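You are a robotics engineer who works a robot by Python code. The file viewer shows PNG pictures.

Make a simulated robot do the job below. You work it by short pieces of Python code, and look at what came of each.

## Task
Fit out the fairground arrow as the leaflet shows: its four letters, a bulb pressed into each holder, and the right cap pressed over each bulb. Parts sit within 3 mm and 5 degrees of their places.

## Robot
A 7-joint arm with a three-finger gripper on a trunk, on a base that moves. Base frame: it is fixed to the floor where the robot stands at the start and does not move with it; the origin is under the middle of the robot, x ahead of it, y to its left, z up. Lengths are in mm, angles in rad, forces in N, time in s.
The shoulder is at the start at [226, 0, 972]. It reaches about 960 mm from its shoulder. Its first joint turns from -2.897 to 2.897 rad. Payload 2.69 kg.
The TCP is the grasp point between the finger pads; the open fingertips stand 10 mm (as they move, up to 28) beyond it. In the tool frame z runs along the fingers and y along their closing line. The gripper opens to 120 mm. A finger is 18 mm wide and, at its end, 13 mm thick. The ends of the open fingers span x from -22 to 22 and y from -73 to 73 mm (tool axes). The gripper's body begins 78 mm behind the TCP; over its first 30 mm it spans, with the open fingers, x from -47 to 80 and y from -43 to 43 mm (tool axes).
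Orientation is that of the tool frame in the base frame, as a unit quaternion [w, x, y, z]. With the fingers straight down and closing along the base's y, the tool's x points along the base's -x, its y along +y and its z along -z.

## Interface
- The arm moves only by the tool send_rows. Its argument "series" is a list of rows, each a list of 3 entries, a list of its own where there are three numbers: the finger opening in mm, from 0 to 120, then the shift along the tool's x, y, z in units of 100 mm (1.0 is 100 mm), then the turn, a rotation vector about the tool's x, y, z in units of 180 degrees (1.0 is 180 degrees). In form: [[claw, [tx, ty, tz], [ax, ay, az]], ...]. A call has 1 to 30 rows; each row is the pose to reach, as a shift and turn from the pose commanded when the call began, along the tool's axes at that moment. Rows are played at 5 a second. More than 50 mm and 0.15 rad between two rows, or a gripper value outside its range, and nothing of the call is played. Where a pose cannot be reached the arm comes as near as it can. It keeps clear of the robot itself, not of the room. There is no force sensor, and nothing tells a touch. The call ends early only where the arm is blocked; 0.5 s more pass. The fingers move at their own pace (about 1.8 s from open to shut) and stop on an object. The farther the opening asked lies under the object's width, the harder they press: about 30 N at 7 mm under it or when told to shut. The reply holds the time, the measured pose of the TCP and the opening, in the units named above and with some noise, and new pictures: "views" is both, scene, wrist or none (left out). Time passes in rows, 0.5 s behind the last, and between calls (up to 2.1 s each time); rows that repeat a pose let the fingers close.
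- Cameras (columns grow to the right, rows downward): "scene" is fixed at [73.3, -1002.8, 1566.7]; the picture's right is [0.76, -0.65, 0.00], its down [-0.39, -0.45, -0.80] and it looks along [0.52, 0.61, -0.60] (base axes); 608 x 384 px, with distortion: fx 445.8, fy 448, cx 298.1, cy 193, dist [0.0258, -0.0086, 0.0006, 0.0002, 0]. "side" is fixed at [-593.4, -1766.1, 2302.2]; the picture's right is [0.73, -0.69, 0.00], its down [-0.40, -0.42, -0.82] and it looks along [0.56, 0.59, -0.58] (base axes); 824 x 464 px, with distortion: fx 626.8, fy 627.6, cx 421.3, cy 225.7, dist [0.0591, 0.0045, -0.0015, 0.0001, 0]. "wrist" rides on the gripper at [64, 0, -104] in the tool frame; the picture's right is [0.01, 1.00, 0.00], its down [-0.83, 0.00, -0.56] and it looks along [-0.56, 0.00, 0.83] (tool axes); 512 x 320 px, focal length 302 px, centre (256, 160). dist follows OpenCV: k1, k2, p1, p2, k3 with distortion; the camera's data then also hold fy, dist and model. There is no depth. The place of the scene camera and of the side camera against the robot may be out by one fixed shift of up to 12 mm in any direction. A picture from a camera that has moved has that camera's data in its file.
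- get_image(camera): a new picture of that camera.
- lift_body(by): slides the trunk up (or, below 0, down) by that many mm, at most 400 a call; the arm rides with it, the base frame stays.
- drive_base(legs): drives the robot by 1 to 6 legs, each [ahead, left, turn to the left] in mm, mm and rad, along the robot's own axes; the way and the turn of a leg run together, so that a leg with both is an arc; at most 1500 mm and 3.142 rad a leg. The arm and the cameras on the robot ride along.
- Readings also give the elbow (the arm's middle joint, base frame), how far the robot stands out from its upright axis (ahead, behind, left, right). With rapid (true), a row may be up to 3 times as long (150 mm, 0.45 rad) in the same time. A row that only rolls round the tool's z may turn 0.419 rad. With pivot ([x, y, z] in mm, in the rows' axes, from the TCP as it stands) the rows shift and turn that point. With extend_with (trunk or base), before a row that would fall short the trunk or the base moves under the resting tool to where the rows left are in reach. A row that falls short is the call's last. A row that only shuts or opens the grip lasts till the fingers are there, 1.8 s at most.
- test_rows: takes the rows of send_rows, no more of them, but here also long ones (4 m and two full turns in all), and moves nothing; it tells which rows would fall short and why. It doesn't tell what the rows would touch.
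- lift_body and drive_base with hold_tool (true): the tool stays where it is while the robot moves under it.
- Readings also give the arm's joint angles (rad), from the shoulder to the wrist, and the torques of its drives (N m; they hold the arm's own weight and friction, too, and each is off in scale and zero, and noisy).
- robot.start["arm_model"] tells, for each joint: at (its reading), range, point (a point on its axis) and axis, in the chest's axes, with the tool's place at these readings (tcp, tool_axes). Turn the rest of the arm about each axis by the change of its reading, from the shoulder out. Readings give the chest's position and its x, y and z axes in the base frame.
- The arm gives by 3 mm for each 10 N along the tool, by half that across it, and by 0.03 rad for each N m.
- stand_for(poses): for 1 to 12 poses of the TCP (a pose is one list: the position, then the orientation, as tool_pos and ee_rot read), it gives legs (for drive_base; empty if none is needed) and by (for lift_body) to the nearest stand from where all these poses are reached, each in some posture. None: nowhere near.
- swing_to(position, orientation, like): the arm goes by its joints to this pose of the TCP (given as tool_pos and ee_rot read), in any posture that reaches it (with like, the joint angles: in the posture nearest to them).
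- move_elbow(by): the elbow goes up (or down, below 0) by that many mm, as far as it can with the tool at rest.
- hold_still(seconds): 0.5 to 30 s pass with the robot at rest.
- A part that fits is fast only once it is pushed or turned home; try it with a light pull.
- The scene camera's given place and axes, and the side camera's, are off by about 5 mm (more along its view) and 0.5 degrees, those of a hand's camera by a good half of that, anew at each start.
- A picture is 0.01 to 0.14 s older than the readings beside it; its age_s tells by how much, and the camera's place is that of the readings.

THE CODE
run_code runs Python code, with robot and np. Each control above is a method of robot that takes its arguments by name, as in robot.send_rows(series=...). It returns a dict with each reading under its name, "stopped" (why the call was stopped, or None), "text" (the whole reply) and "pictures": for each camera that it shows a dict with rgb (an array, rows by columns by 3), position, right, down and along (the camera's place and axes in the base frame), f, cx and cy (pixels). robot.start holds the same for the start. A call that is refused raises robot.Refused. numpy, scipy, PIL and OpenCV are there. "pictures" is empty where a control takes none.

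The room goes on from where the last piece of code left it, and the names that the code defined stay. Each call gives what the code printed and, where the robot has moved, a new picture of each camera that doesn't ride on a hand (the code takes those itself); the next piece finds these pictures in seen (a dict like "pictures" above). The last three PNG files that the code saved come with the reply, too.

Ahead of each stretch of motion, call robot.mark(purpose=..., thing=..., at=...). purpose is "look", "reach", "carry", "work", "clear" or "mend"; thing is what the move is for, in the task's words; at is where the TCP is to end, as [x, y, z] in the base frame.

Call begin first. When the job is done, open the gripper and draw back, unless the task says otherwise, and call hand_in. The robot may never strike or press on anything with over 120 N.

Request:
begin()

```text
The code runs in /workdir/runs/start0.
clock: 0.0
tool_pos: [383.8, 272.6, 1050.4]
ee_rot: [0.0, 0.001, 1.0, 0.0]
grip_width: 120.1
joint angles: [0.23, 2.101, -0.934, 2.012, -0.796, 1.82, -1.077]
joint torques: [-0.21, 10.66, 7.57, -6.09, -0.08, -0.08, -0.02]
elbow: [524.4, -43.9, 1171.1]
trunk travel left (down, up): [-549.0, 64.0]
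robot x, y, heading: [2.1, -1.8, 0.001]
stands out: [603.0, 306.0, 355.0, 306.0]
chest position: [126.8, -0.2, 972.5]
chest axes: [[1.0, 0.0, 0.0], [0.0, 1.0, 0.0], [0.0, 0.0, 1.0]]
at 0 s; pictures: scene, side
```

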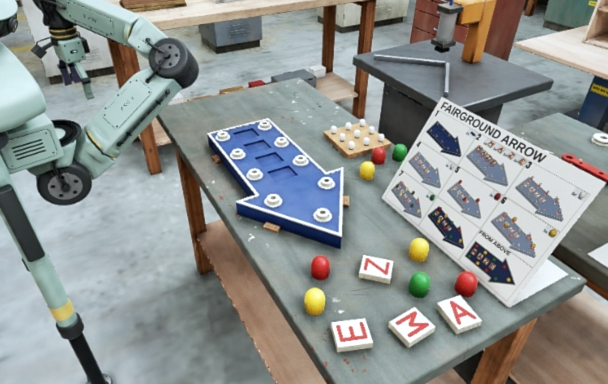

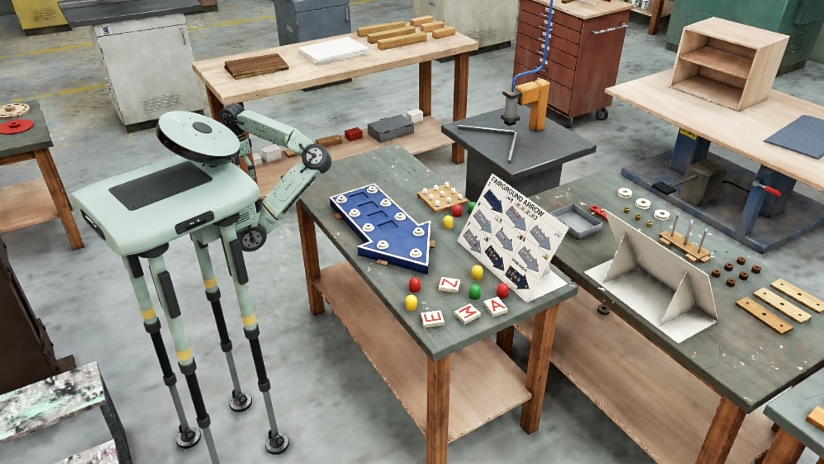

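```python
import cv2, json
from PIL import Image
s=robot.start
print(s.keys())
print(s['text'])
print(s['arm_model'])
for k,p in s['pictures'].items():
    print(k,{a:b for a,b in p.items() if a!='rgb'})
def up(rgb,box,sc,name):
    x0,y0,x1,y1=box
    im=cv2.resize(rgb[y0:y1,x0:x1],None,fx=sc,fy=sc,interpolation=cv2.INTER_CUBIC)
    Image.fromarray(im).save(name)
sc=s['pictures']['scene']['rgb']
up(sc,(370,85,608,320),4,'a.png')
up(sc,(190,100,420,260),5,'b.png')
w=robot.get_image(camera='wrist')
print(w.keys()); print(w['text'])
Image.fromarray(w['pictures']['wrist']['rgb']).save('c.png')
```

```text
dict_keys(['stopped', 'text', 'clock', 'tool_pos', 'ee_rot', 'grip_width', 'joint angles', 'joint torques', 'elbow', 'trunk travel left (down, up)', 'robot x, y, heading', 'stands out', 'chest position', 'chest axes', 'pictures', 'arm_model'])
clock: 0.0
tool_pos: [383.8, 272.6, 1050.4]
ee_rot: [0.0, 0.001, 1.0, 0.0]
grip_width: 120.1
joint angles: [0.23, 2.101, -0.934, 2.012, -0.796, 1.82, -1.077]
joint torques: [-0.21, 10.66, 7.57, -6.09, -0.08, -0.08, -0.02]
elbow: [524.4, -43.9, 1171.1]
trunk travel left (down, up): [-549.0, 64.0]
robot x, y, heading: [2.1, -1.8, 0.001]
stands out: [603.0, 306.0, 355.0, 306.0]
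chest position: [126.8, -0.2, 972.5]
chest axes: [[1.0, 0.0, 0.0], [0.0, 1.0, 0.0], [0.0, 0.0, 1.0]]
{'at': [0.22969, 2.1019, -0.9334, 2.01306, -0.79674, 1.81985, -1.07757], 'range': [[-2.86234, 2.86234], [-1.15192, 2.16421], [-2.56563, 2.56563], [0.03491, 2.56563], [-2.86234, 2.86234], [-2.00713, 2.00713], [-3.00197, 3.00197]], 'point': [[100.0, 0.0, 100.0], [100.0, 0.0, 0.0], [190.7, -21.2, 54.7], [398.3, -40.7, 200.5], [370.5, 64.2, 252.8], [258.1, 273.1, 313.2], [258.1, 273.2, 243.2]], 'axis': [[0.0, 0.0, -1.0], [-0.2277, -0.9737, 0.0], [0.8396, -0.1964, 0.5065], [-0.5319, -0.4868, 0.6929], [-0.4592, 0.8533, 0.2469], [-0.8806, -0.4739, 0.0], [-0.0002, 0.0003, -1.0]], 'slides': [False, False, False, False, False, False, False], 'tcp': [258.1, 273.2, 77.8], 'tool_axes': [[-1.0, -0.0005, 0.0002], [-0.0005, 1.0, 0.0003], [-0.0002, 0.0003, -1.0]]}
scene {'position': array([   73.3, -1002.8,  1566.7]), 'right': array([ 0.7571, -0.6533,  0.    ]), 'down': array([-0.391 , -0.4532, -0.8011]), 'along': array([ 0.5233,  0.6065, -0.5985]), 'f': 445.8, 'cx': 298.1, 'cy': 193.0, 'fy': 448.0, 'dist': array([ 0.0258, -0.0086,  0.0006,  0.0002,  0.    ]), 'model': 'radial', 'age_s': 0.019}
wrist {'position': array([ 319.3,  272.9, 1155. ]), 'right': array([-0.0056,  1.    ,  0.0017]), 'down': array([0.8318, 0.0037, 0.555 ]), 'along': array([ 0.555 ,  0.0046, -0.8319]), 'f': 302.5, 'cx': 256.0, 'cy': 160.0, 'age_s': 0.039}
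side {'position': array([ -593.4, -1766.1,  2302.2]), 'right': array([ 0.7269, -0.6868,  0.    ]), 'down': array([-0.3961, -0.4192, -0.817 ]), 'along': array([ 0.5611,  0.5938, -0.5767]), 'f': 626.8, 'cx': 421.3, 'cy': 225.7, 'fy': 627.6, 'dist': array([ 0.0591,  0.0045, -0.0015,  0.0001,  0.    ]), 'model': 'radial', 'age_s': 0.044}
dict_keys(['stopped', 'text', 'taken', 'pictures'])
taken
at 0 s; pictures: a.png, b.png, c.png
```

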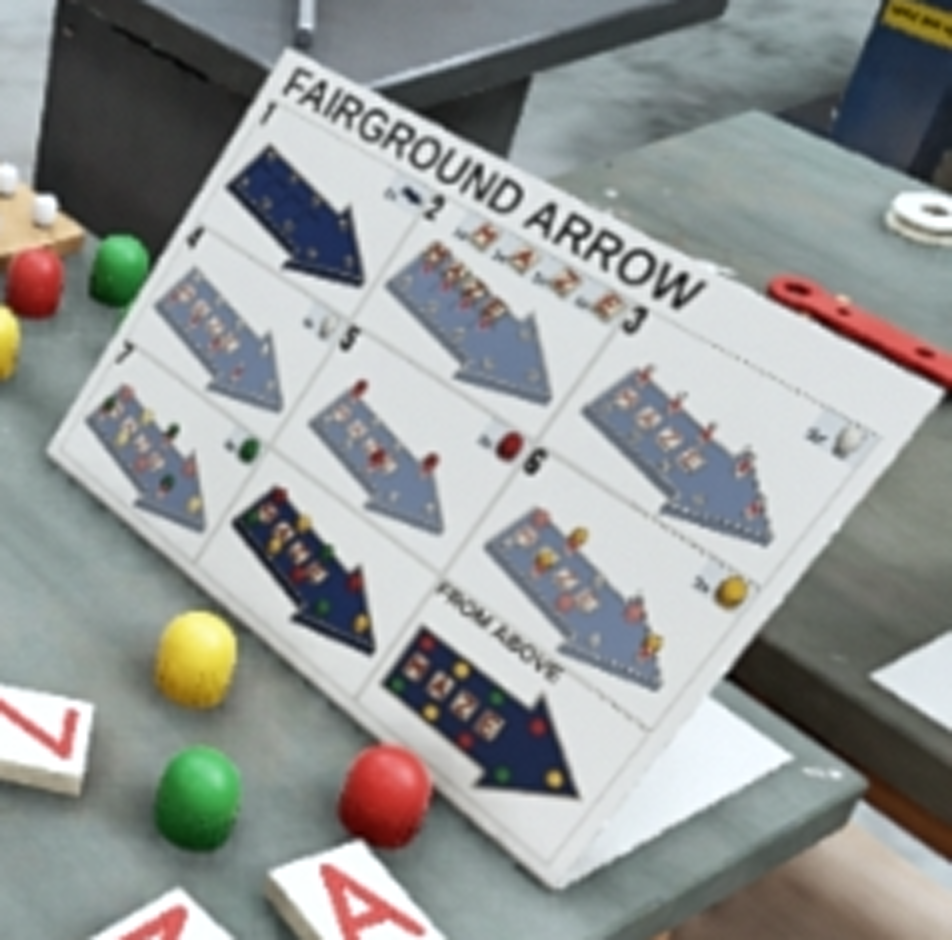

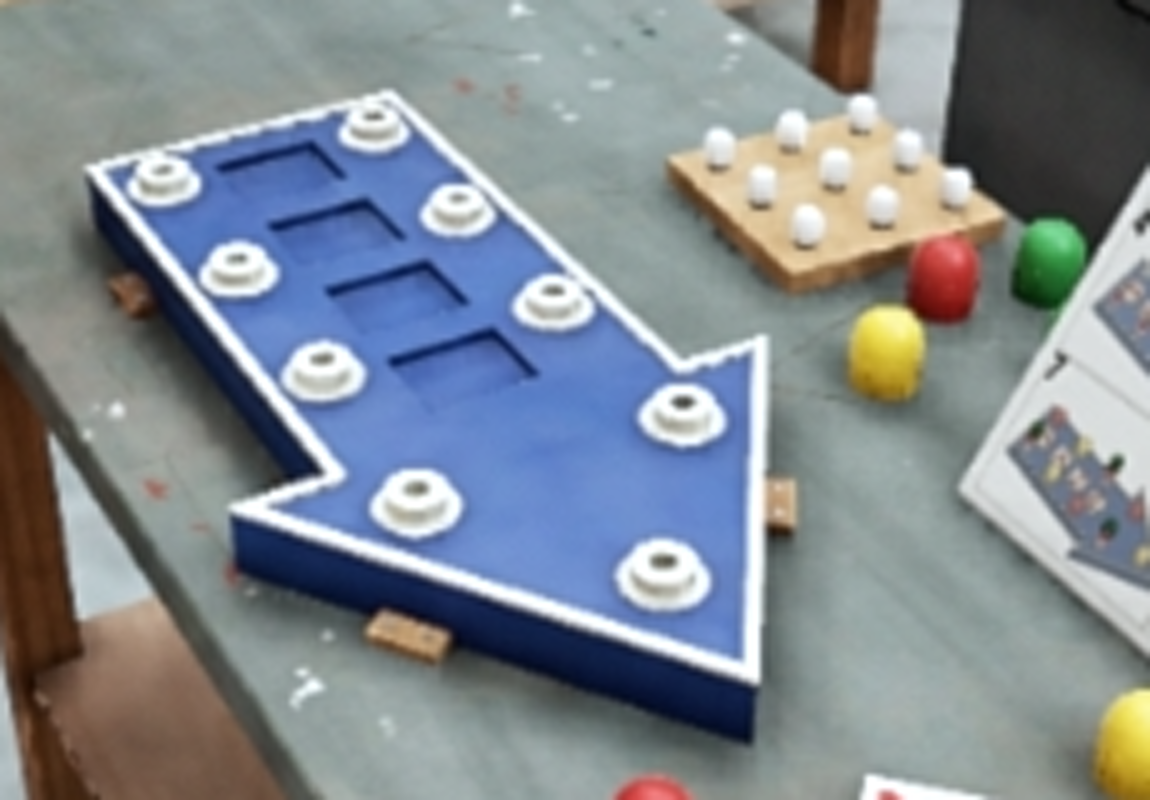

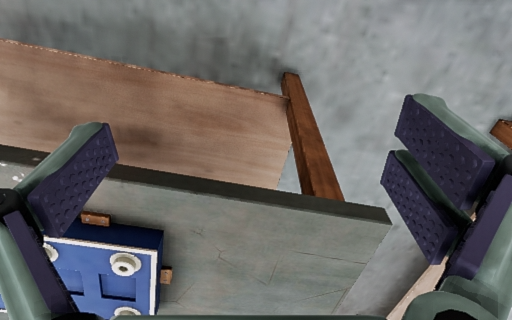

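```python
def grab(cam,n=8):
    ps=[robot.get_image(camera=cam)['pictures'][cam] for _ in range(n)]
    p=dict(ps[-1]); p['rgb']=np.clip(np.mean([q['rgb'].astype(float) for q in ps],0)+.5,0,255).astype(np.uint8)
    return p
S0=grab('scene',12); D0=grab('side',12); W0=grab('wrist',6)
up(D0['rgb'],(290,130,600,370),4,'a.png')
src=np.float32([[442.3,96.8],[607,182],[509,307],[382,198.8]])
H=cv2.getPerspectiveTransform(src,np.float32([[0,0],[1300,0],[1300,950],[0,950]]))
Image.fromarray(cv2.warpPerspective(S0['rgb'],H,(1300,950),flags=cv2.INTER_CUBIC)).save('b.png')
up(S0['rgb'],(280,220,520,370),5,'c.png')
```

```text
at 0 s; pictures: a.png, b.png, c.png
```

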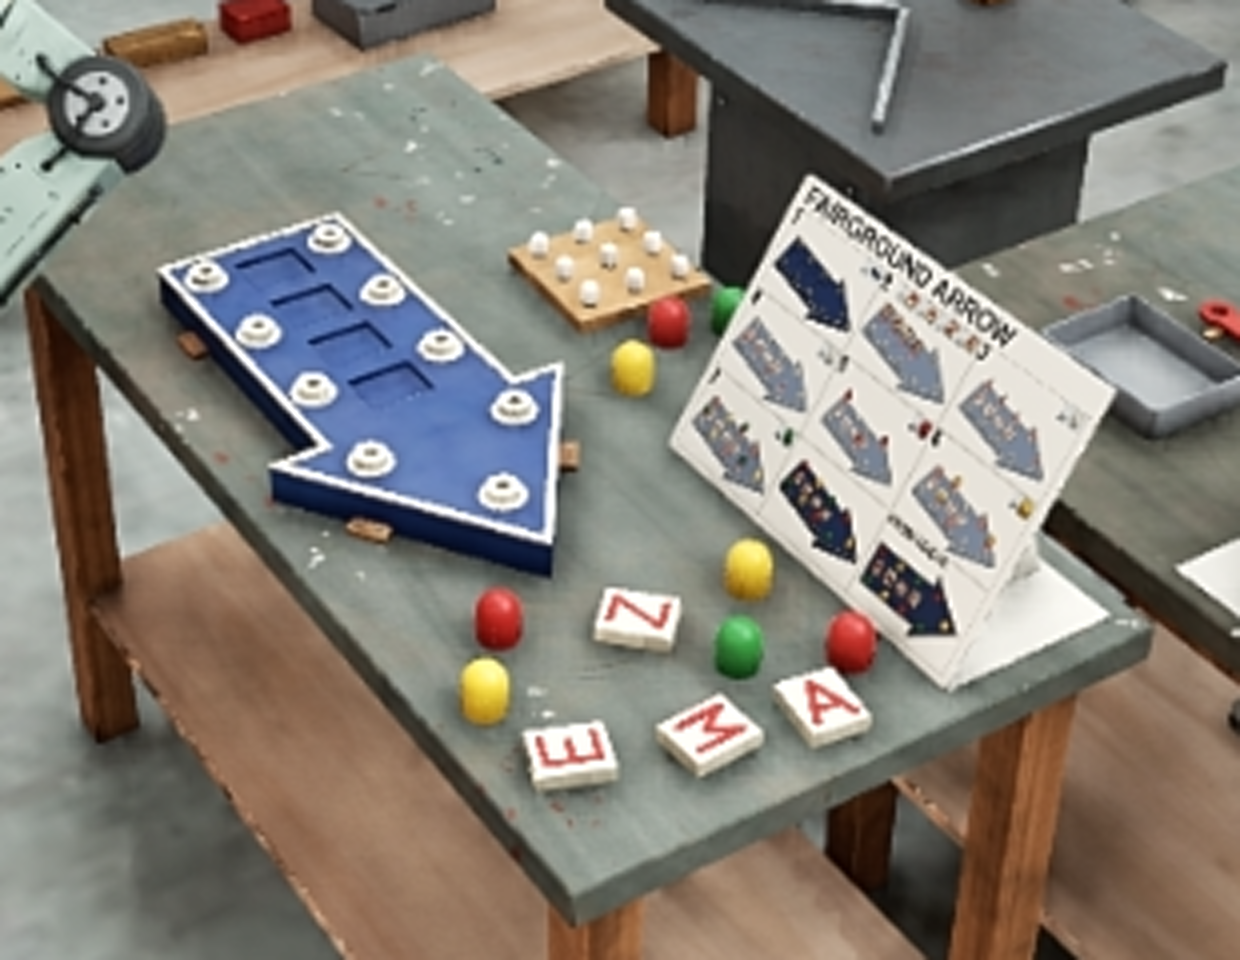

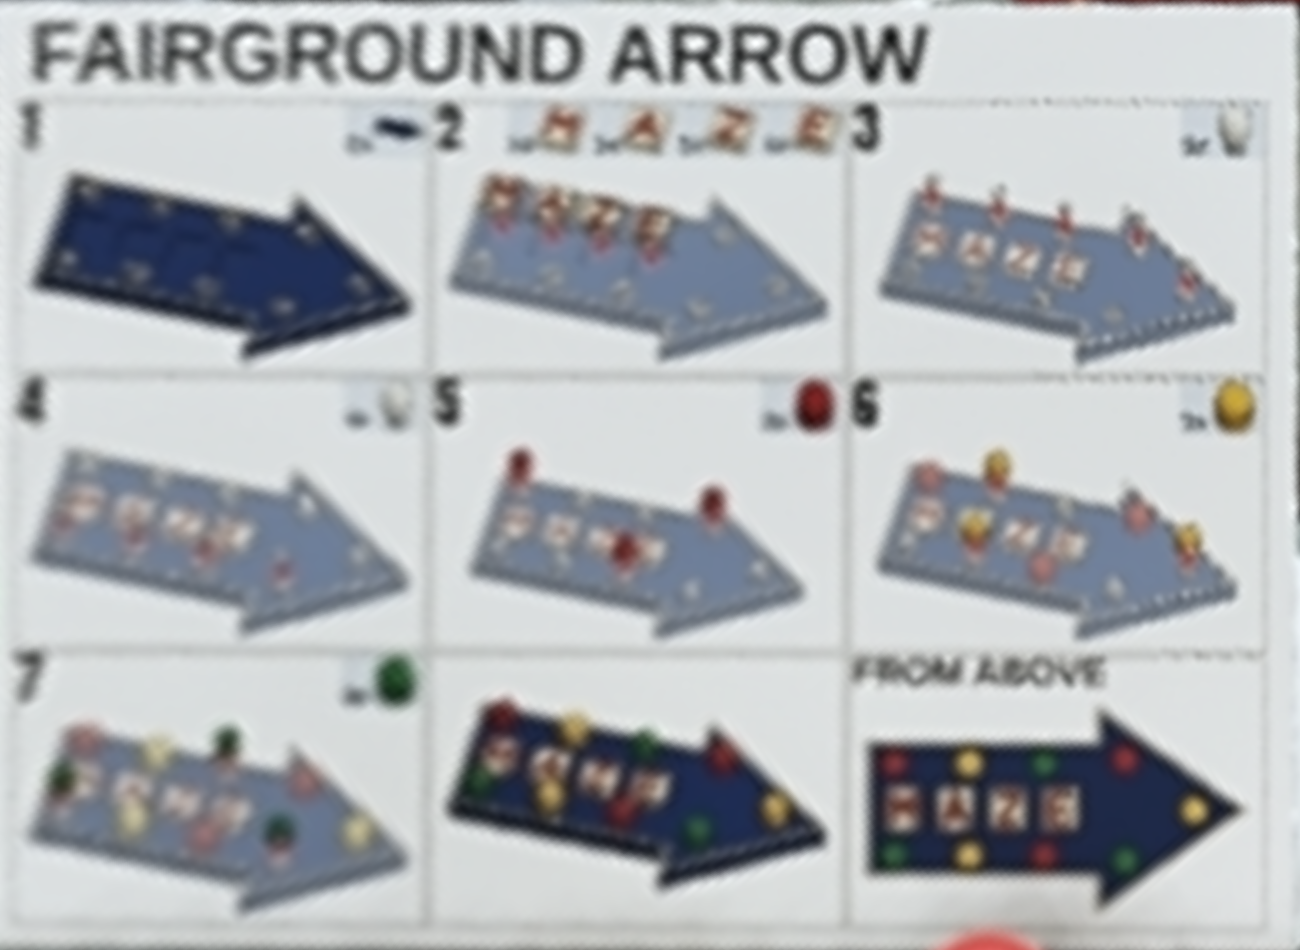

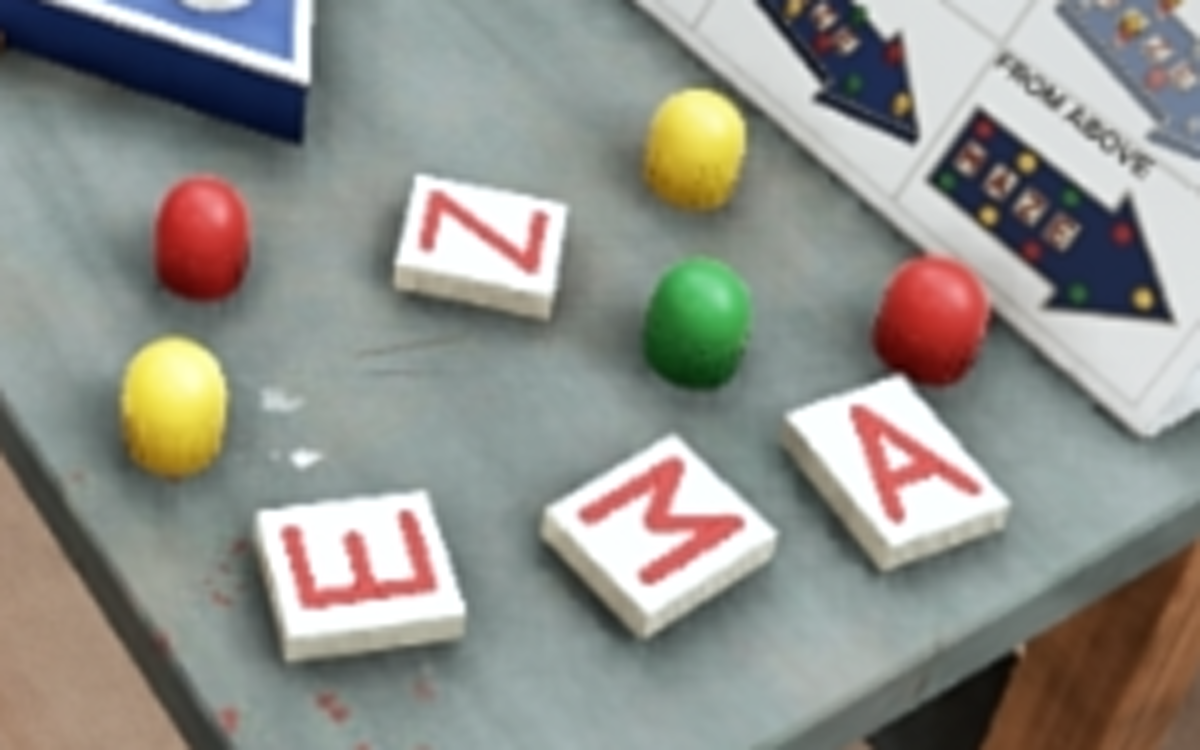

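```python
from scipy.spatial.transform import Rotation as Rot
from scipy.optimize import least_squares
np.set_printoptions(precision=2,suppress=True,linewidth=160)
def camR(p): 
    R=np.array([p['right'],p['down'],p['along']],float)
    u,_,vt=np.linalg.svd(R); return u@vt
def K(p): return np.array([[p['f'],0,p['cx']],[0,p.get('fy',p['f']),p['cy']],[0,0,1.]])
def proj(p,X):
    X=np.atleast_2d(np.array(X,float)); c=(X-p['position'])@camR(p).T
    x=c[:,0]/c[:,2]; y=c[:,1]/c[:,2]
    if 'dist' in p:
        k1,k2,p1,p2,k3=p['dist']; r2=x*x+y*y; g=1+k1*r2+k2*r2**2+k3*r2**3
        x,y=x*g+2*p1*x*y+p2*(r2+2*x*x), y*g+p1*(r2+2*y*y)+2*p2*x*y
    return np.c_[p['f']*x+p['cx'],p.get('fy',p['f'])*y+p['cy']]
def ray(p,uv):
    uv=np.array(uv,float).reshape(-1,1,2)
    n=cv2.undistortPoints(uv,K(p),np.array(p.get('dist',np.zeros(5)),float)).reshape(-1,2)
    d=np.c_[n,np.ones(len(n))]@camR(p); return d/np.linalg.norm(d,axis=1)[:,None]
def onz(p,uv,z):
    d=ray(p,uv); t=(z-p['position'][2])/d[:,2]; return p['position']+d*t[:,None]
def tri(obs):
    A=np.zeros((3,3));b=np.zeros(3)
    for p,uv in obs:
        d=ray(p,uv)[0]; M=np.eye(3)-np.outer(d,d); A+=M; b+=M@p['position']
    X=np.linalg.solve(A,b); return X,[np.round(proj(p,X)[0]-uv,1) for p,uv in obs]
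def sc_b(x,y): return (190+(x+.5)/5-.5,100+(y+.5)/5-.5)
def sd_a(x,y): return (290+(x+.5)/4-.5,130+(y+.5)/4-.5)
pairs={'tailN':((88,168),(160,268)),'tailF':((390,92),(338,214)),'tip':((758,684),(553,541)),'barbN':((232,510),(271,466)),'barbF':((765,338),(562,366)),
'hN1':((162,168),(205,268)),'hF1':((374,117),(329,232)),'htip':((663,561),(503,485))}
for k,(a,b) in pairs.items(): print(k,*tri([(S0,sc_b(*a)),(D0,sd_a(*b))]))
up(W0['rgb'],(0,180,260,320),5,'a.png')
```

```text
tailN [678.49 149.26 857.01] [array([-0.3,  0.6]), array([ 0.2, -0.4])]
tailF [866.16  74.56 878.2 ] [array([-0.7,  0.3]), array([ 0.5, -0.2])]
tip [ 643.38 -492.5   875.91] [array([-0.2,  0.2]), array([ 0.1, -0.1])]
barbN [ 567.23 -174.1   826.57] [array([0.1, 0.4]), array([-0.1, -0.3])]
barbF [ 793.59 -346.4   924.97] [array([0.3, 0.7]), array([-0.2, -0.4])]
hN1 [709.13 109.41 862.44] [array([-0.5,  0.7]), array([ 0.3, -0.5])]
hF1 [834.63  51.24 879.57] [array([-0.8,  0.4]), array([ 0.6, -0.3])]
htip [ 666.17 -403.11  879.36] [array([-0.6,  0.6]), array([ 0.4, -0.4])]
at 0 s; pictures: a.png
```

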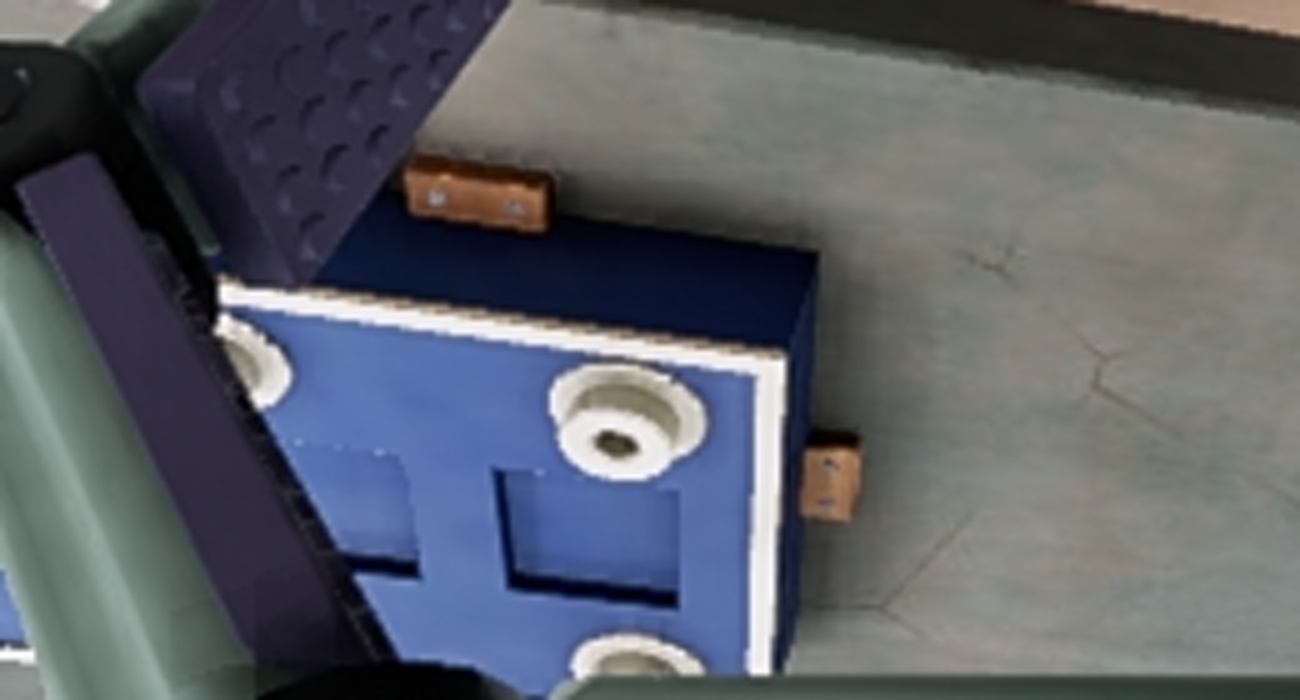

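```python
def w_a(x,y): return ((x+.5)/5-.5,180+(y+.5)/5-.5)
print('tailN',*tri([(S0,sc_b(86,168)),(W0,w_a(788,352))]))
print('hN1',*tri([(S0,sc_b(162,168)),(W0,w_a(615,442))]))
print('pocket1 a',*tri([(S0,sc_b(217,168)),(W0,w_a(681,491))]))
print('pocket1 b',*tri([(S0,sc_b(321,139)),(W0,w_a(679,607))]))
print('pocket1 c',*tri([(S0,sc_b(348,178)),(W0,w_a(507,590))]))
print('table corner',*tri([(S0,(156,112)),(W0,(392,223))]))
print('bottom tailN',*tri([(S0,sc_b(95,222)),(W0,w_a(820,253))]))
```

```text
tailN [669.37 133.91 867.  ] [array([-0.2,  0.5]), array([0. , 1.4])]
hN1 [694.59  82.78 879.08] [array([-0.3,  0.7]), array([-0. ,  1.6])]
pocket1 a [737.9   87.27 863.01] [array([-0.1,  0.2]), array([0. , 0.5])]
pocket1 b [807.61  71.5  862.58] [array([-0.3,  1. ]), array([0. , 2.3])]
pocket1 c [790.92  18.68 864.57] [array([-0.2,  0.5]), array([-0. ,  1.1])]
table corner [663.06 489.14 812.56] [array([ 0.3, -0.6]), array([-0.4, -1.6])]
bottom tailN [670.09 133.11 827.99] [array([-0.2,  0.4]), array([0. , 1.1])]
at 0 s; pictures: none, as the robot has not moved
```

```python
def topview(p,z,x0,x1,y0,y1,s=1.5):
    # up = +x, left = +y
    xs=x1-(np.arange(int((x1-x0)*s))+.5)/s; ys=y1-(np.arange(int((y1-y0)*s))+.5)/s
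    X,Y=np.meshgrid(xs,ys,indexing='ij')
    P=np.c_[X.ravel(),Y.ravel(),np.full(X.size,z)]
    uv=proj(p,P); uv[((P-p['position'])@p['along'])<1]=-1000
    uv=uv.reshape(X.shape+(2,)).astype(np.float32)
    return cv2.remap(p['rgb'],uv[...,0],uv[...,1],cv2.INTER_CUBIC)
def grid(im,x0,x1,y0,y1,s,step=100):
    im=im.copy()
    for x in range(int(np.ceil(x0/step))*step,int(x1)+1,step):
        r=int((x1-x)*s); ov=im.copy(); cv2.line(ov,(0,r),(im.shape[1],r),(0,255,255),1); im=cv2.addWeighted(ov,.4,im,.6,0); cv2.putText(im,str(x),(2,r-2),0,.45,(255,0,255),1)
    for y in range(int(np.ceil(y0/step))*step,int(y1)+1,step):
        c=int((y1-y)*s); ov=im.copy(); cv2.line(ov,(c,0),(c,im.shape[0]),(0,255,255),1); im=cv2.addWeighted(ov,.4,im,.6,0); cv2.putText(im,str(y),(c+2,12),0,.45,(255,0,255),1)
    return im
B=(350,1300,-900,550)
Image.fromarray(grid(topview(S0,826,*B,1),*B,1)).save('a.png')
B=(400,1200,-850,250)
Image.fromarray(grid(topview(S0,863,*B,1.3),*B,1.3)).save('b.png')
def sc_c(x,y): return (280+(x+.5)/5-.5,220+(y+.5)/5-.5)
let={'Z':[(415,174),(569,204),(555,296),(393,265)],'E':[(255,511),(428,490),(467,612),(282,636)],'M':[(541,512),(675,433),(779,534),(644,613)],'A':[(781,416),(902,373),(1011,504),(884,548)]}
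for k,v in let.items():
    P=onz(S0,[sc_c(*q) for q in v],841); print(k,P.mean(0),np.linalg.norm(P-np.roll(P,1,0),axis=1)); print(P[:,:2].ravel())
hs={'N1':(162,168),'N2':(238,258),'N3':(322,359),'N4':(417,488),'T':(663,561),'F4':(684,402),'F3':(554,291),'F2':(459,200),'F1':(374,117)}
for k,v in hs.items(): print(k,onz(S0,sc_b(*v),878)[0])
print('leaflet',onz(S0,[(382,198.8),(509,307)],826))
```

```text
Z [ 662.04 -586.54  841.  ] [58.35 69.91 57.12 70.28]
[ 666.86 -541.56  705.49 -599.84  657.83 -631.32  617.98 -573.43]
E [ 495.94 -668.9   841.  ] [55.96 69.73 55.79 70.9 ]
[ 481.86 -626.82  540.69 -664.26  510.56 -711.23  450.67 -673.28]
M [ 598.29 -732.93  841.  ] [54.85 71.71 56.85 69.  ]
[ 566.5  -700.09  637.46 -710.42  628.57 -766.57  560.62 -754.63]
A [ 693.68 -774.8   841.  ] [67.56 60.17 69.3  59.17]
[ 677.28 -733.14  734.26 -752.43  709.34 -817.09  653.86 -796.52]
N1 [698.52  87.46 878.  ]
N2 [673.4  -32.53 878.  ]
N3 [ 648.09 -150.44  878.  ]
N4 [ 615.41 -276.6   878.  ]
T [ 670.17 -401.2   878.  ]
F4 [ 770.92 -310.62  878.  ]
F3 [ 790.76 -181.46  878.  ]
F2 [814.72 -65.05 878.  ]
F1 [840.23  54.28 878.  ]
leaflet [[ 876.95 -421.5   826.  ]
 [ 794.95 -831.44  826.  ]]
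at 0 s; pictures: a.png, b.png
```

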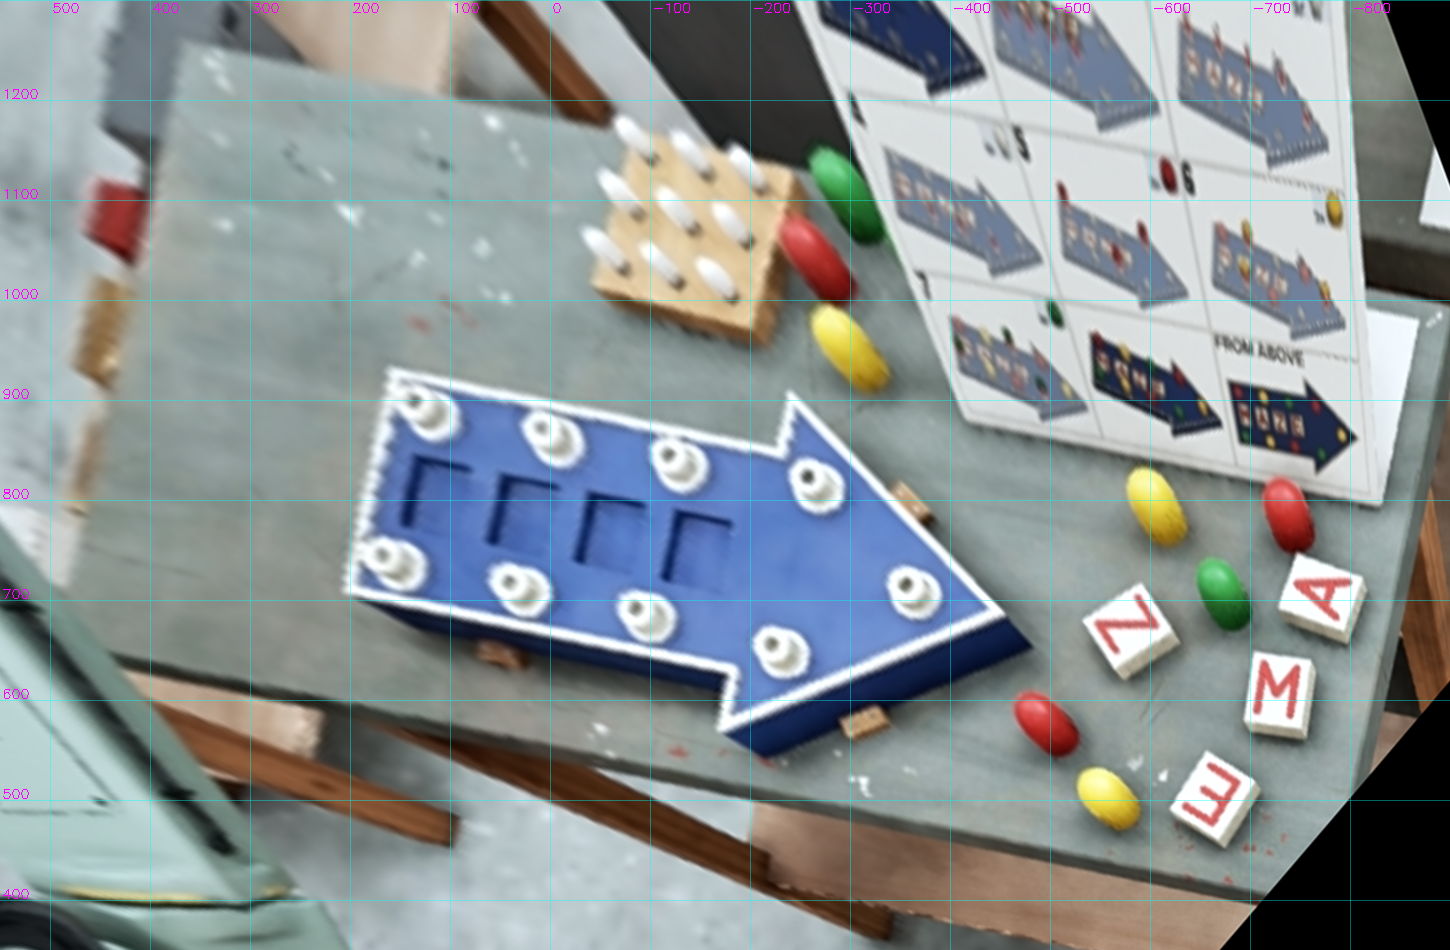

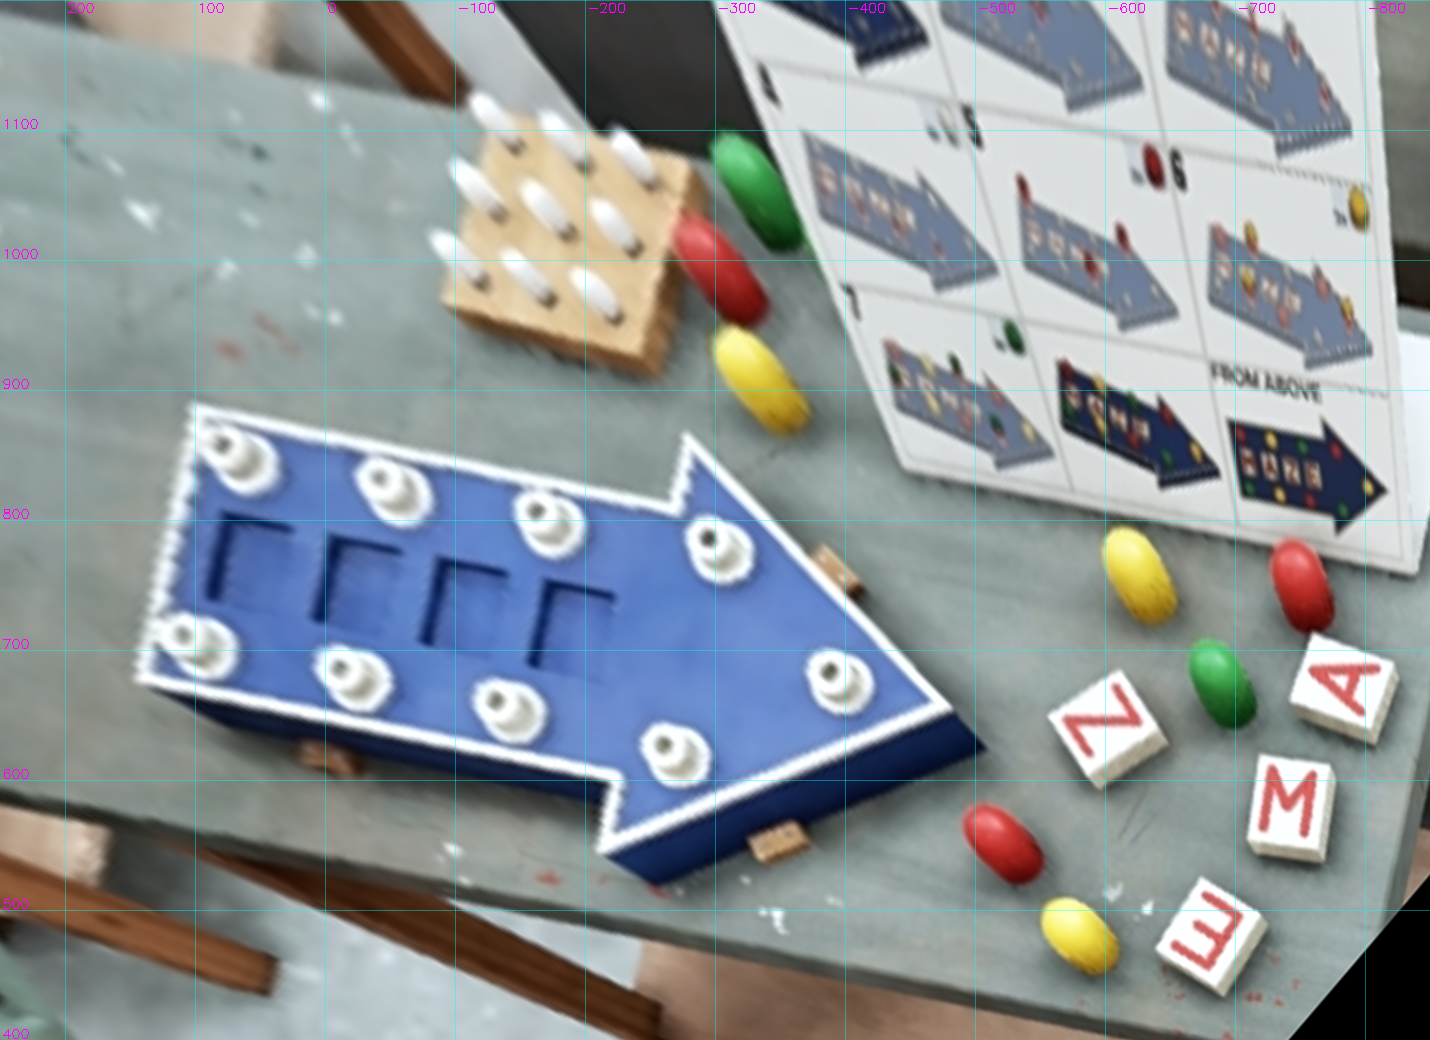

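```python
print('feet',onz(D0,[(189,438),(240,402),(277,444)],15))
print('edge',onz(S0,[(156,112),(335,383)],826))
ps=[robot.get_image(camera='wrist')['pictures']['wrist'] for _ in range(6)]
for p in ps: print(p['position'],p['right'].round(4).tolist(),p['along'].round(4).tolist(),p['age_s'])
R0=np.array([[-1,0,0],[0,1,0],[0,0,-1.]])
def Rz(a): return Rot.from_euler('z',a,degrees=True).as_matrix()
def Rd(yaw): return Rz(yaw)@R0
def q_of(R): 
    q=Rot.from_matrix(R).as_quat(); return [float(q[3]),float(q[0]),float(q[1]),float(q[2])]
def R_of(q): return Rot.from_quat([q[1],q[2],q[3],q[0]]).as_matrix()
poses=[[1120,-100,870,-12],[1100,-200,940,-12],[1075,-320,900,-12],[694,-775,845,-12],[496,-669,845,-40],[615,-277,900,-12],[648,-150,900,-12],[840,54,950,-12],[698,87,900,-12],[560,-510,860,-12],[775,-745,860,-12]]
r=robot.stand_for(poses=[p[:3]+q_of(Rd(p[3])) for p in poses]); print(r)
up(D0['rgb'],(50,80,350,464),3,'a.png')
```

```text
feet [[-154.59  131.47   15.  ]
 [  95.35  150.07   15.  ]
 [  95.65 -151.84   15.  ]]
edge [[ 649.49  458.63  826.  ]
 [ 406.05 -716.84  826.  ]]
[ 319.3  272.9 1155. ] [-0.0056, 1.0, 0.0017] [0.555, 0.0046, -0.8319] 0.039
[ 319.3  272.9 1155. ] [-0.0056, 1.0, 0.0017] [0.555, 0.0046, -0.8319] 0.039
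[ 319.3  272.9 1155. ] [-0.0056, 1.0, 0.0017] [0.555, 0.0046, -0.8319] 0.039
[ 319.3  272.9 1155. ] [-0.0056, 1.0, 0.0017] [0.555, 0.0046, -0.8319] 0.039
[ 319.3  272.9 1155. ] [-0.0056, 1.0, 0.0017] [0.555, 0.0046, -0.8319] 0.039
[ 319.3  272.9 1155. ] [-0.0056, 1.0, 0.0017] [0.555, 0.0046, -0.8319] 0.039
{'stopped': None, 'text': 'legs: None\nby: None', 'legs': None, 'by': None, 'pictures': {}}
at 0 s; pictures: scene, side, a.png
```

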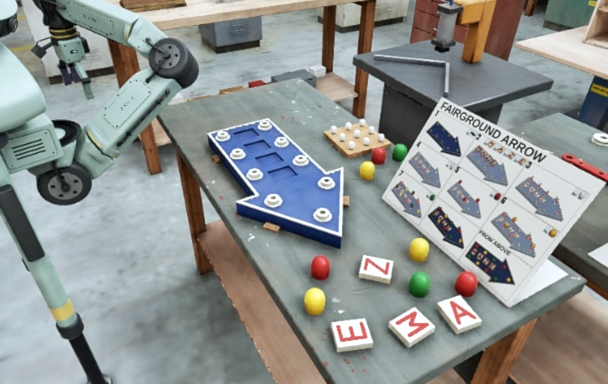

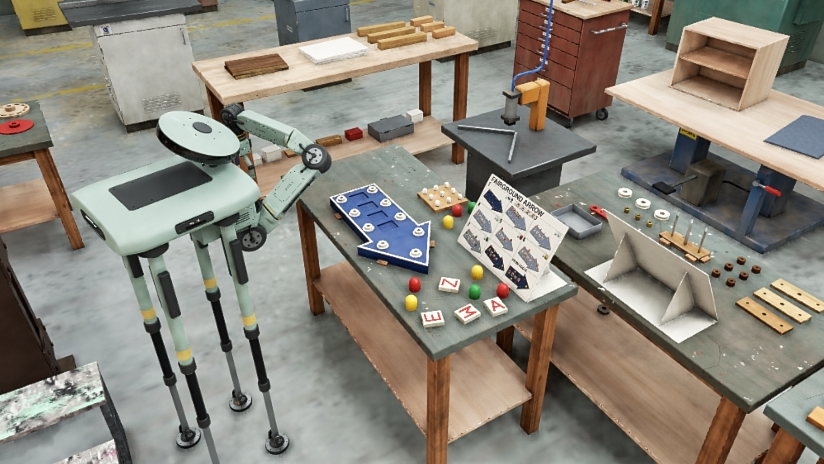

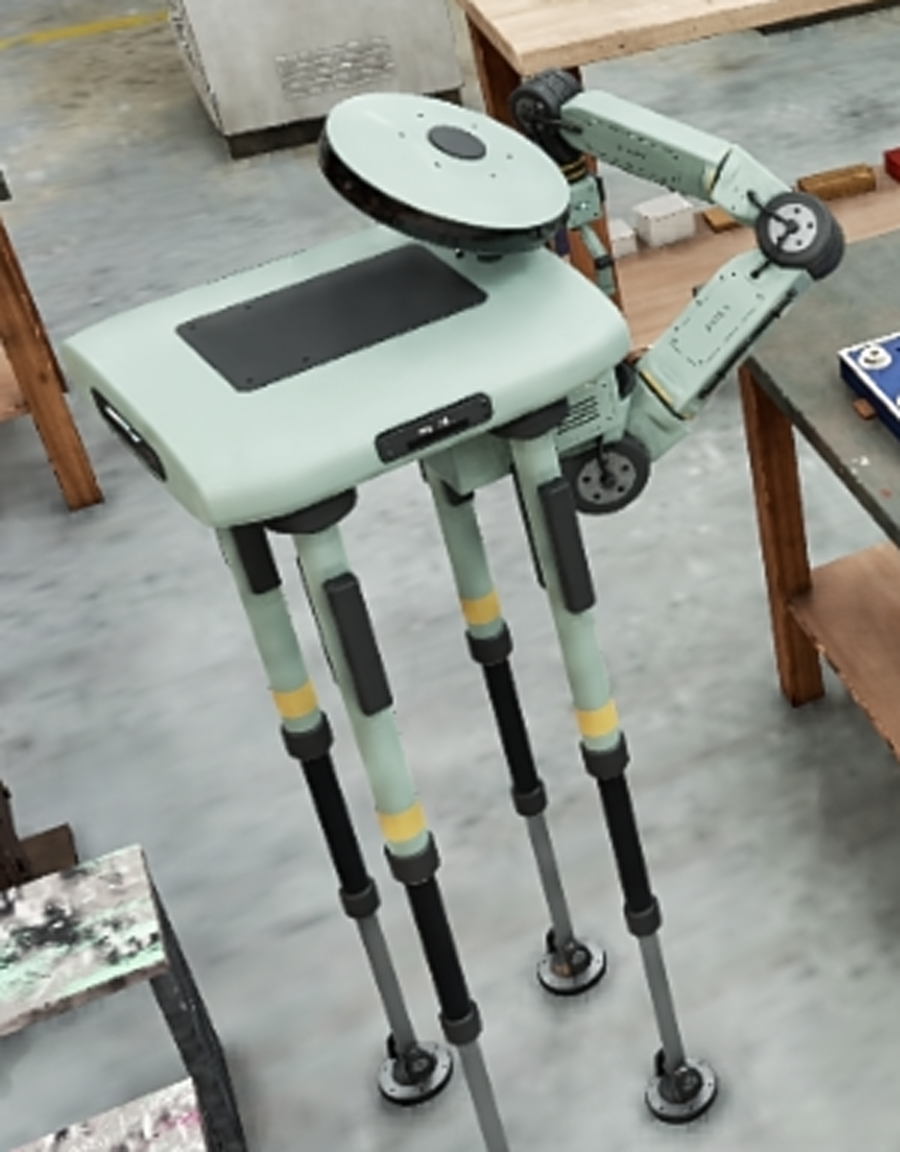

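```python
am=robot.start['arm_model']; A_at=np.array(am['at']); A_rng=np.array(am['range']); A_pt=np.array(am['point']); A_ax=np.array(am['axis']); A_ax/=np.linalg.norm(A_ax,axis=1)[:,None]
A_tcp=np.array(am['tcp']); A_R=np.array(am['tool_axes']).T
def rotm(a,t):
    Kx=np.array([[0,-a[2],a[1]],[a[2],0,-a[0]],[-a[1],a[0],0]]); return np.eye(3)+np.sin(t)*Kx+(1-np.cos(t))*Kx@Kx
def fk(q):
    R=np.eye(3); t=np.zeros(3); pts=[];axs=[]
    for i in range(7):
        pts.append(R@A_pt[i]+t); axs.append(R@A_ax[i])
        Ri=rotm(A_ax[i],q[i]-A_at[i]); t=t+R@(A_pt[i]-Ri@A_pt[i]); R=R@Ri
    return R@A_tcp+t,R@A_R,np.array(pts),np.array(axs)
def ik(p,R,q0,it=150,null=0.02):
    q=np.array(q0,float); mid=A_rng.mean(1); hw=(A_rng[:,1]-A_rng[:,0])/2
    for k in range(it):
        P,Rc,pts,axs=fk(q); e=np.r_[(p-P)/300,Rot.from_matrix(R@Rc.T).as_rotvec()]
        J=np.vstack([np.cross(axs,P-pts).T/300,axs.T]); Ji=J.T@np.linalg.inv(J@J.T+1e-3*np.eye(6))
        g=-((q-mid)/hw)**7*(null*10 if k<it-20 else 0)
        dq=Ji@e+(np.eye(7)-np.linalg.pinv(J)@J)@g; dq*=min(1,.25/max(1e-9,abs(dq).max()))
        q=np.clip(q+dq,A_rng[:,0],A_rng[:,1])
    P,Rc,pts,axs=fk(q); return q,np.linalg.norm(P-p),pts
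def chest(bx,by,h,z=972.5): return np.array([bx+126.8*np.cos(h),by+126.8*np.sin(h),z]),Rz(np.degrees(h))
print(np.linalg.norm(A_pt[3]-A_pt[1]),np.linalg.norm(A_pt[5]-A_pt[3]))
tg={'bulbFL':[1098,-145,870,-12],'bulbFLup':[1098,-145,930,-12],'gF':[1080,-320,860,-12],'A':[694,-775,845,40],'E':[496,-669,845,-32],'N4':[615,-277,900,-12],'N3':[648,-150,900,-12],'N3up':[648,-150,970,-12],'F1':[840,54,950,-12],'N1':[698,87,900,-12],'r':[560,-510,860,-12]}
n=np.array([.979,-.203]); l=np.array([.203,.979])
for a,b,z in [(205,-100,1030),(205,-100,972),(205,-200,1030),(205,0,1030)]:
    bx,by=a*n+b*l; c,Rc=chest(bx,by,-.205,z); print('stand',a,b,z,bx,by)
    for k,v in tg.items():
        q,e,pts=ik(Rc.T@(np.array(v[:3])-c),Rc.T@Rd(v[3]),A_at,80)
        print(' ',k,q,round(e,1),(Rc@pts[3]+c).round())
```

```text
361.717610851338 361.70121647569835
stand 205 -100 1030 180.39499999999998 -139.515
  bulbFL [ 0.09  1.7  -1.62  0.7  -1.45  1.64 -2.53] 0.0 [ 755. -255. 1076.]
  bulbFLup [ 0.03  1.78 -1.61  0.59 -1.42  1.72 -2.58] 0.0 [ 753. -235. 1105.]
  gF [ 0.38  1.69 -1.6   0.77 -1.47  1.63 -2.74] 0.0 [ 721. -353. 1070.]
  A [ 1.43  1.62 -1.5   1.05 -1.57  1.66 -3.  ] 0.5 [ 414. -547. 1049.]
  E [ 2.09  1.63 -1.49  1.83 -1.49  1.64 -3.  ] 0.0 [ 190. -478. 1054.]
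  N4 [ 1.58  1.77 -1.18  2.57 -1.13  1.59 -2.05] 19.4 [ 361. -535. 1115.]
  N3 [ 1.    1.79 -1.21  2.57 -1.15  1.57 -1.53] 2.8 [ 557. -500. 1122.]
  N3up [ 1.01  1.86 -1.01  2.47 -0.95  1.66 -1.56] 0.0 [ 548. -493. 1152.]
  F1 [ 0.2   1.87 -1.42  1.72 -1.26  1.67 -1.57] 0.0 [ 732. -288. 1140.]
  N1 [ 0.14  1.81 -1.41  2.11 -1.28  1.59 -1.14] 0.0 [ 742. -272. 1120.]
  r [ 2.06  1.66 -1.41  2.27 -1.4   1.63 -2.91] 0.0 [ 200. -483. 1067.]
stand 205 -100 972 180.39499999999998 -139.515
  bulbFL [ 0.04  1.78 -1.61  0.59 -1.42  1.72 -2.58] 0.0 [ 753. -236. 1046.]
  bulbFLup [-0.13  1.85 -1.59  0.26 -1.48  1.83 -2.74] 0.0 [ 751. -178. 1069.]
  gF [ 0.34  1.77 -1.59  0.69 -1.43  1.71 -2.78] 0.0 [ 723. -339. 1041.]
  A [ 1.41  1.67 -1.42  1.   -1.57  1.75 -3.  ] 0.5 [ 422. -544. 1014.]
  E [ 2.07  1.65 -1.36  1.8  -1.44  1.76 -3.  ] 0.0 [ 196. -480. 1009.]
  N4 [ 1.57  1.82 -1.    2.53 -0.95  1.67 -2.07] 0.0 [ 360. -528. 1081.]
  N3 [ 1.01  1.85 -1.04  2.49 -0.98  1.65 -1.56] 0.0 [ 549. -495. 1089.]
  N3up [ 1.01  1.93 -0.88  2.36 -0.82  1.74 -1.59] 0.0 [ 542. -485. 1120.]
  F1 [ 0.18  1.94 -1.35  1.64 -1.19  1.75 -1.6 ] 0.0 [ 724. -280. 1108.]
  N1 [ 0.14  1.87 -1.29  2.05 -1.18  1.67 -1.17] 0.0 [ 735. -270. 1088.]
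  r [ 2.04  1.69 -1.26  2.23 -1.28  1.74 -2.91] 0.0 [ 206. -485. 1026.]
stand 205 -200 1030 160.095 -237.415
  bulbFL [-0.21  1.68 -1.56  0.36 -1.54  1.66 -2.56] 10.4 [ 740. -245. 1068.]
  bulbFLup [-0.24  1.76 -1.54  0.31 -1.55  1.75 -2.58] 17.3 [ 734. -236. 1097.]
  gF [ 0.19  1.68 -1.61  0.69 -1.47  1.63 -2.64] 0.0 [ 726. -389. 1069.]
  A [ 1.53  1.59 -1.46  1.46 -1.56  1.68 -3.  ] 0.3 [ 359. -644. 1041.]
  E [ 2.16  1.68 -1.49  2.15 -1.44  1.58 -2.79] 0.0 [ 151. -559. 1071.]
  N4 [ 1.15  1.79 -1.18  2.57 -1.13  1.57 -1.63] 18.0 [ 490. -617. 1121.]
  N3 [ 0.6   1.8  -1.29  2.43 -1.21  1.58 -1.27] 0.0 [ 648. -511. 1121.]
  N3up [ 0.61  1.87 -1.11  2.34 -1.03  1.67 -1.3 ] 0.0 [ 638. -508. 1153.]
  F1 [-0.09  1.87 -1.5   1.43 -1.29  1.68 -1.59] 0.0 [ 728. -286. 1137.]
  N1 [-0.14  1.81 -1.48  1.82 -1.32  1.6  -1.17] 0.0 [ 733. -273. 1117.]
  r [ 1.97  1.69 -1.37  2.5  -1.34  1.59 -2.59] 0.0 [ 209. -597. 1080.]
stand 205 0 1030 200.695 -41.615
  bulbFL [ 0.32  1.71 -1.61  0.88 -1.44  1.63 -2.58] 0.0 [ 749. -236. 1079.]
  bulbFLup [ 0.29  1.8  -1.59  0.8  -1.39  1.71 -2.62] 0.0 [ 749. -222. 1109.]
  gF [ 0.49  1.68 -1.59  0.71 -1.49  1.64 -2.92] 0.0 [ 721. -290. 1068.]
  A [ 1.11  1.62 -1.42  0.23 -1.69  1.64 -3.  ] 13.3 [ 547. -427. 1054.]
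  E [ 1.96  1.6  -1.47  1.44 -1.55  1.67 -3.  ] 0.1 [ 251. -406. 1044.]
  N4 [ 1.87  1.73 -1.23  2.51 -1.2   1.63 -2.45] 0.0 [ 282. -414. 1100.]
  N3 [ 1.44  1.78 -1.18  2.57 -1.13  1.58 -1.92] 17.2 [ 430. -439. 1118.]
  N3up [ 1.44  1.85 -0.97  2.51 -0.93  1.67 -1.95] 0.0 [ 426. -430. 1148.]
  F1 [ 0.49  1.86 -1.35  1.93 -1.22  1.66 -1.64] 0.0 [ 708. -280. 1141.]
  N1 [ 0.45  1.8  -1.32  2.35 -1.23  1.58 -1.21] 0.0 [ 719. -274. 1121.]
  r [ 2.04  1.53 -1.37  2.   -1.52  1.77 -3.  ] 0.0 [ 226. -391. 1023.]
at 0 s; pictures: none, as the robot has not moved
```

```python
bx,by=203*n+(-95)*l; h=-.205
v=rotm(np.array([0,0,1.]),-h/2)[:2,:2]@np.array([bx,by])/(np.sin(h/2)/(h/2)); print(bx,by,v)
robot.mark(purpose='reach',thing='letter M',at=[598,-733,860])
r=robot.drive_base(legs=[[float(v[0]),float(v[1]),h]]); print(r['text'])
LOG=[]
def snap(tag,r,n=4):
    p=grab('wrist',n); p['tag']=tag; p['tp']=np.array(r['tool_pos']); p['tR']=R_of(r['ee_rot']); p['g']=r['grip_width']; p['q']=np.array(r['joint angles']); p['tq']=np.array(r['joint torques']); LOG.append(p); return p
W0.update(tag='start',tp=np.array(robot.start['tool_pos']),tR=R_of(robot.start['ee_rot']),g=120.1); LOG.append(W0)
p=snap('afterdrive',r); up(p['rgb'],(0,0,512,320),2.5,'a.png')
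print(p['tR'].T@(p['position']-p['tp']),camR(p)@p['tR'])
```

```text
179.452 -134.214 [ 192.58 -115.35]
clock: 2.0
tool_pos: [609.6, 56.0, 1050.4]
ee_rot: [0.0, 0.101, 0.995, 0.0]
grip_width: 120.1
joint angles: [0.23, 2.101, -0.934, 2.012, -0.796, 1.82, -1.077]
joint torques: [-0.18, 10.89, 7.49, -6.06, -0.09, -0.04, -0.01]
elbow: [682.0, -280.3, 1173.7]
trunk travel left (down, up): [-549.0, 64.0]
robot x, y, heading: [179.3, -135.3, -0.199]
stands out: [603.0, 306.0, 355.0, 306.0]
chest position: [302.6, -159.6, 973.2]
chest axes: [[0.9797, -0.2003, -0.0002], [0.2003, 0.9797, 0.0], [0.0002, 0.0, 1.0]]
[  65.01   -0.07 -103.9 ] [[ 0.01  1.   -0.  ]
 [-0.83  0.   -0.56]
 [-0.56  0.    0.83]]
at 2 s; pictures: scene, side, a.png
```

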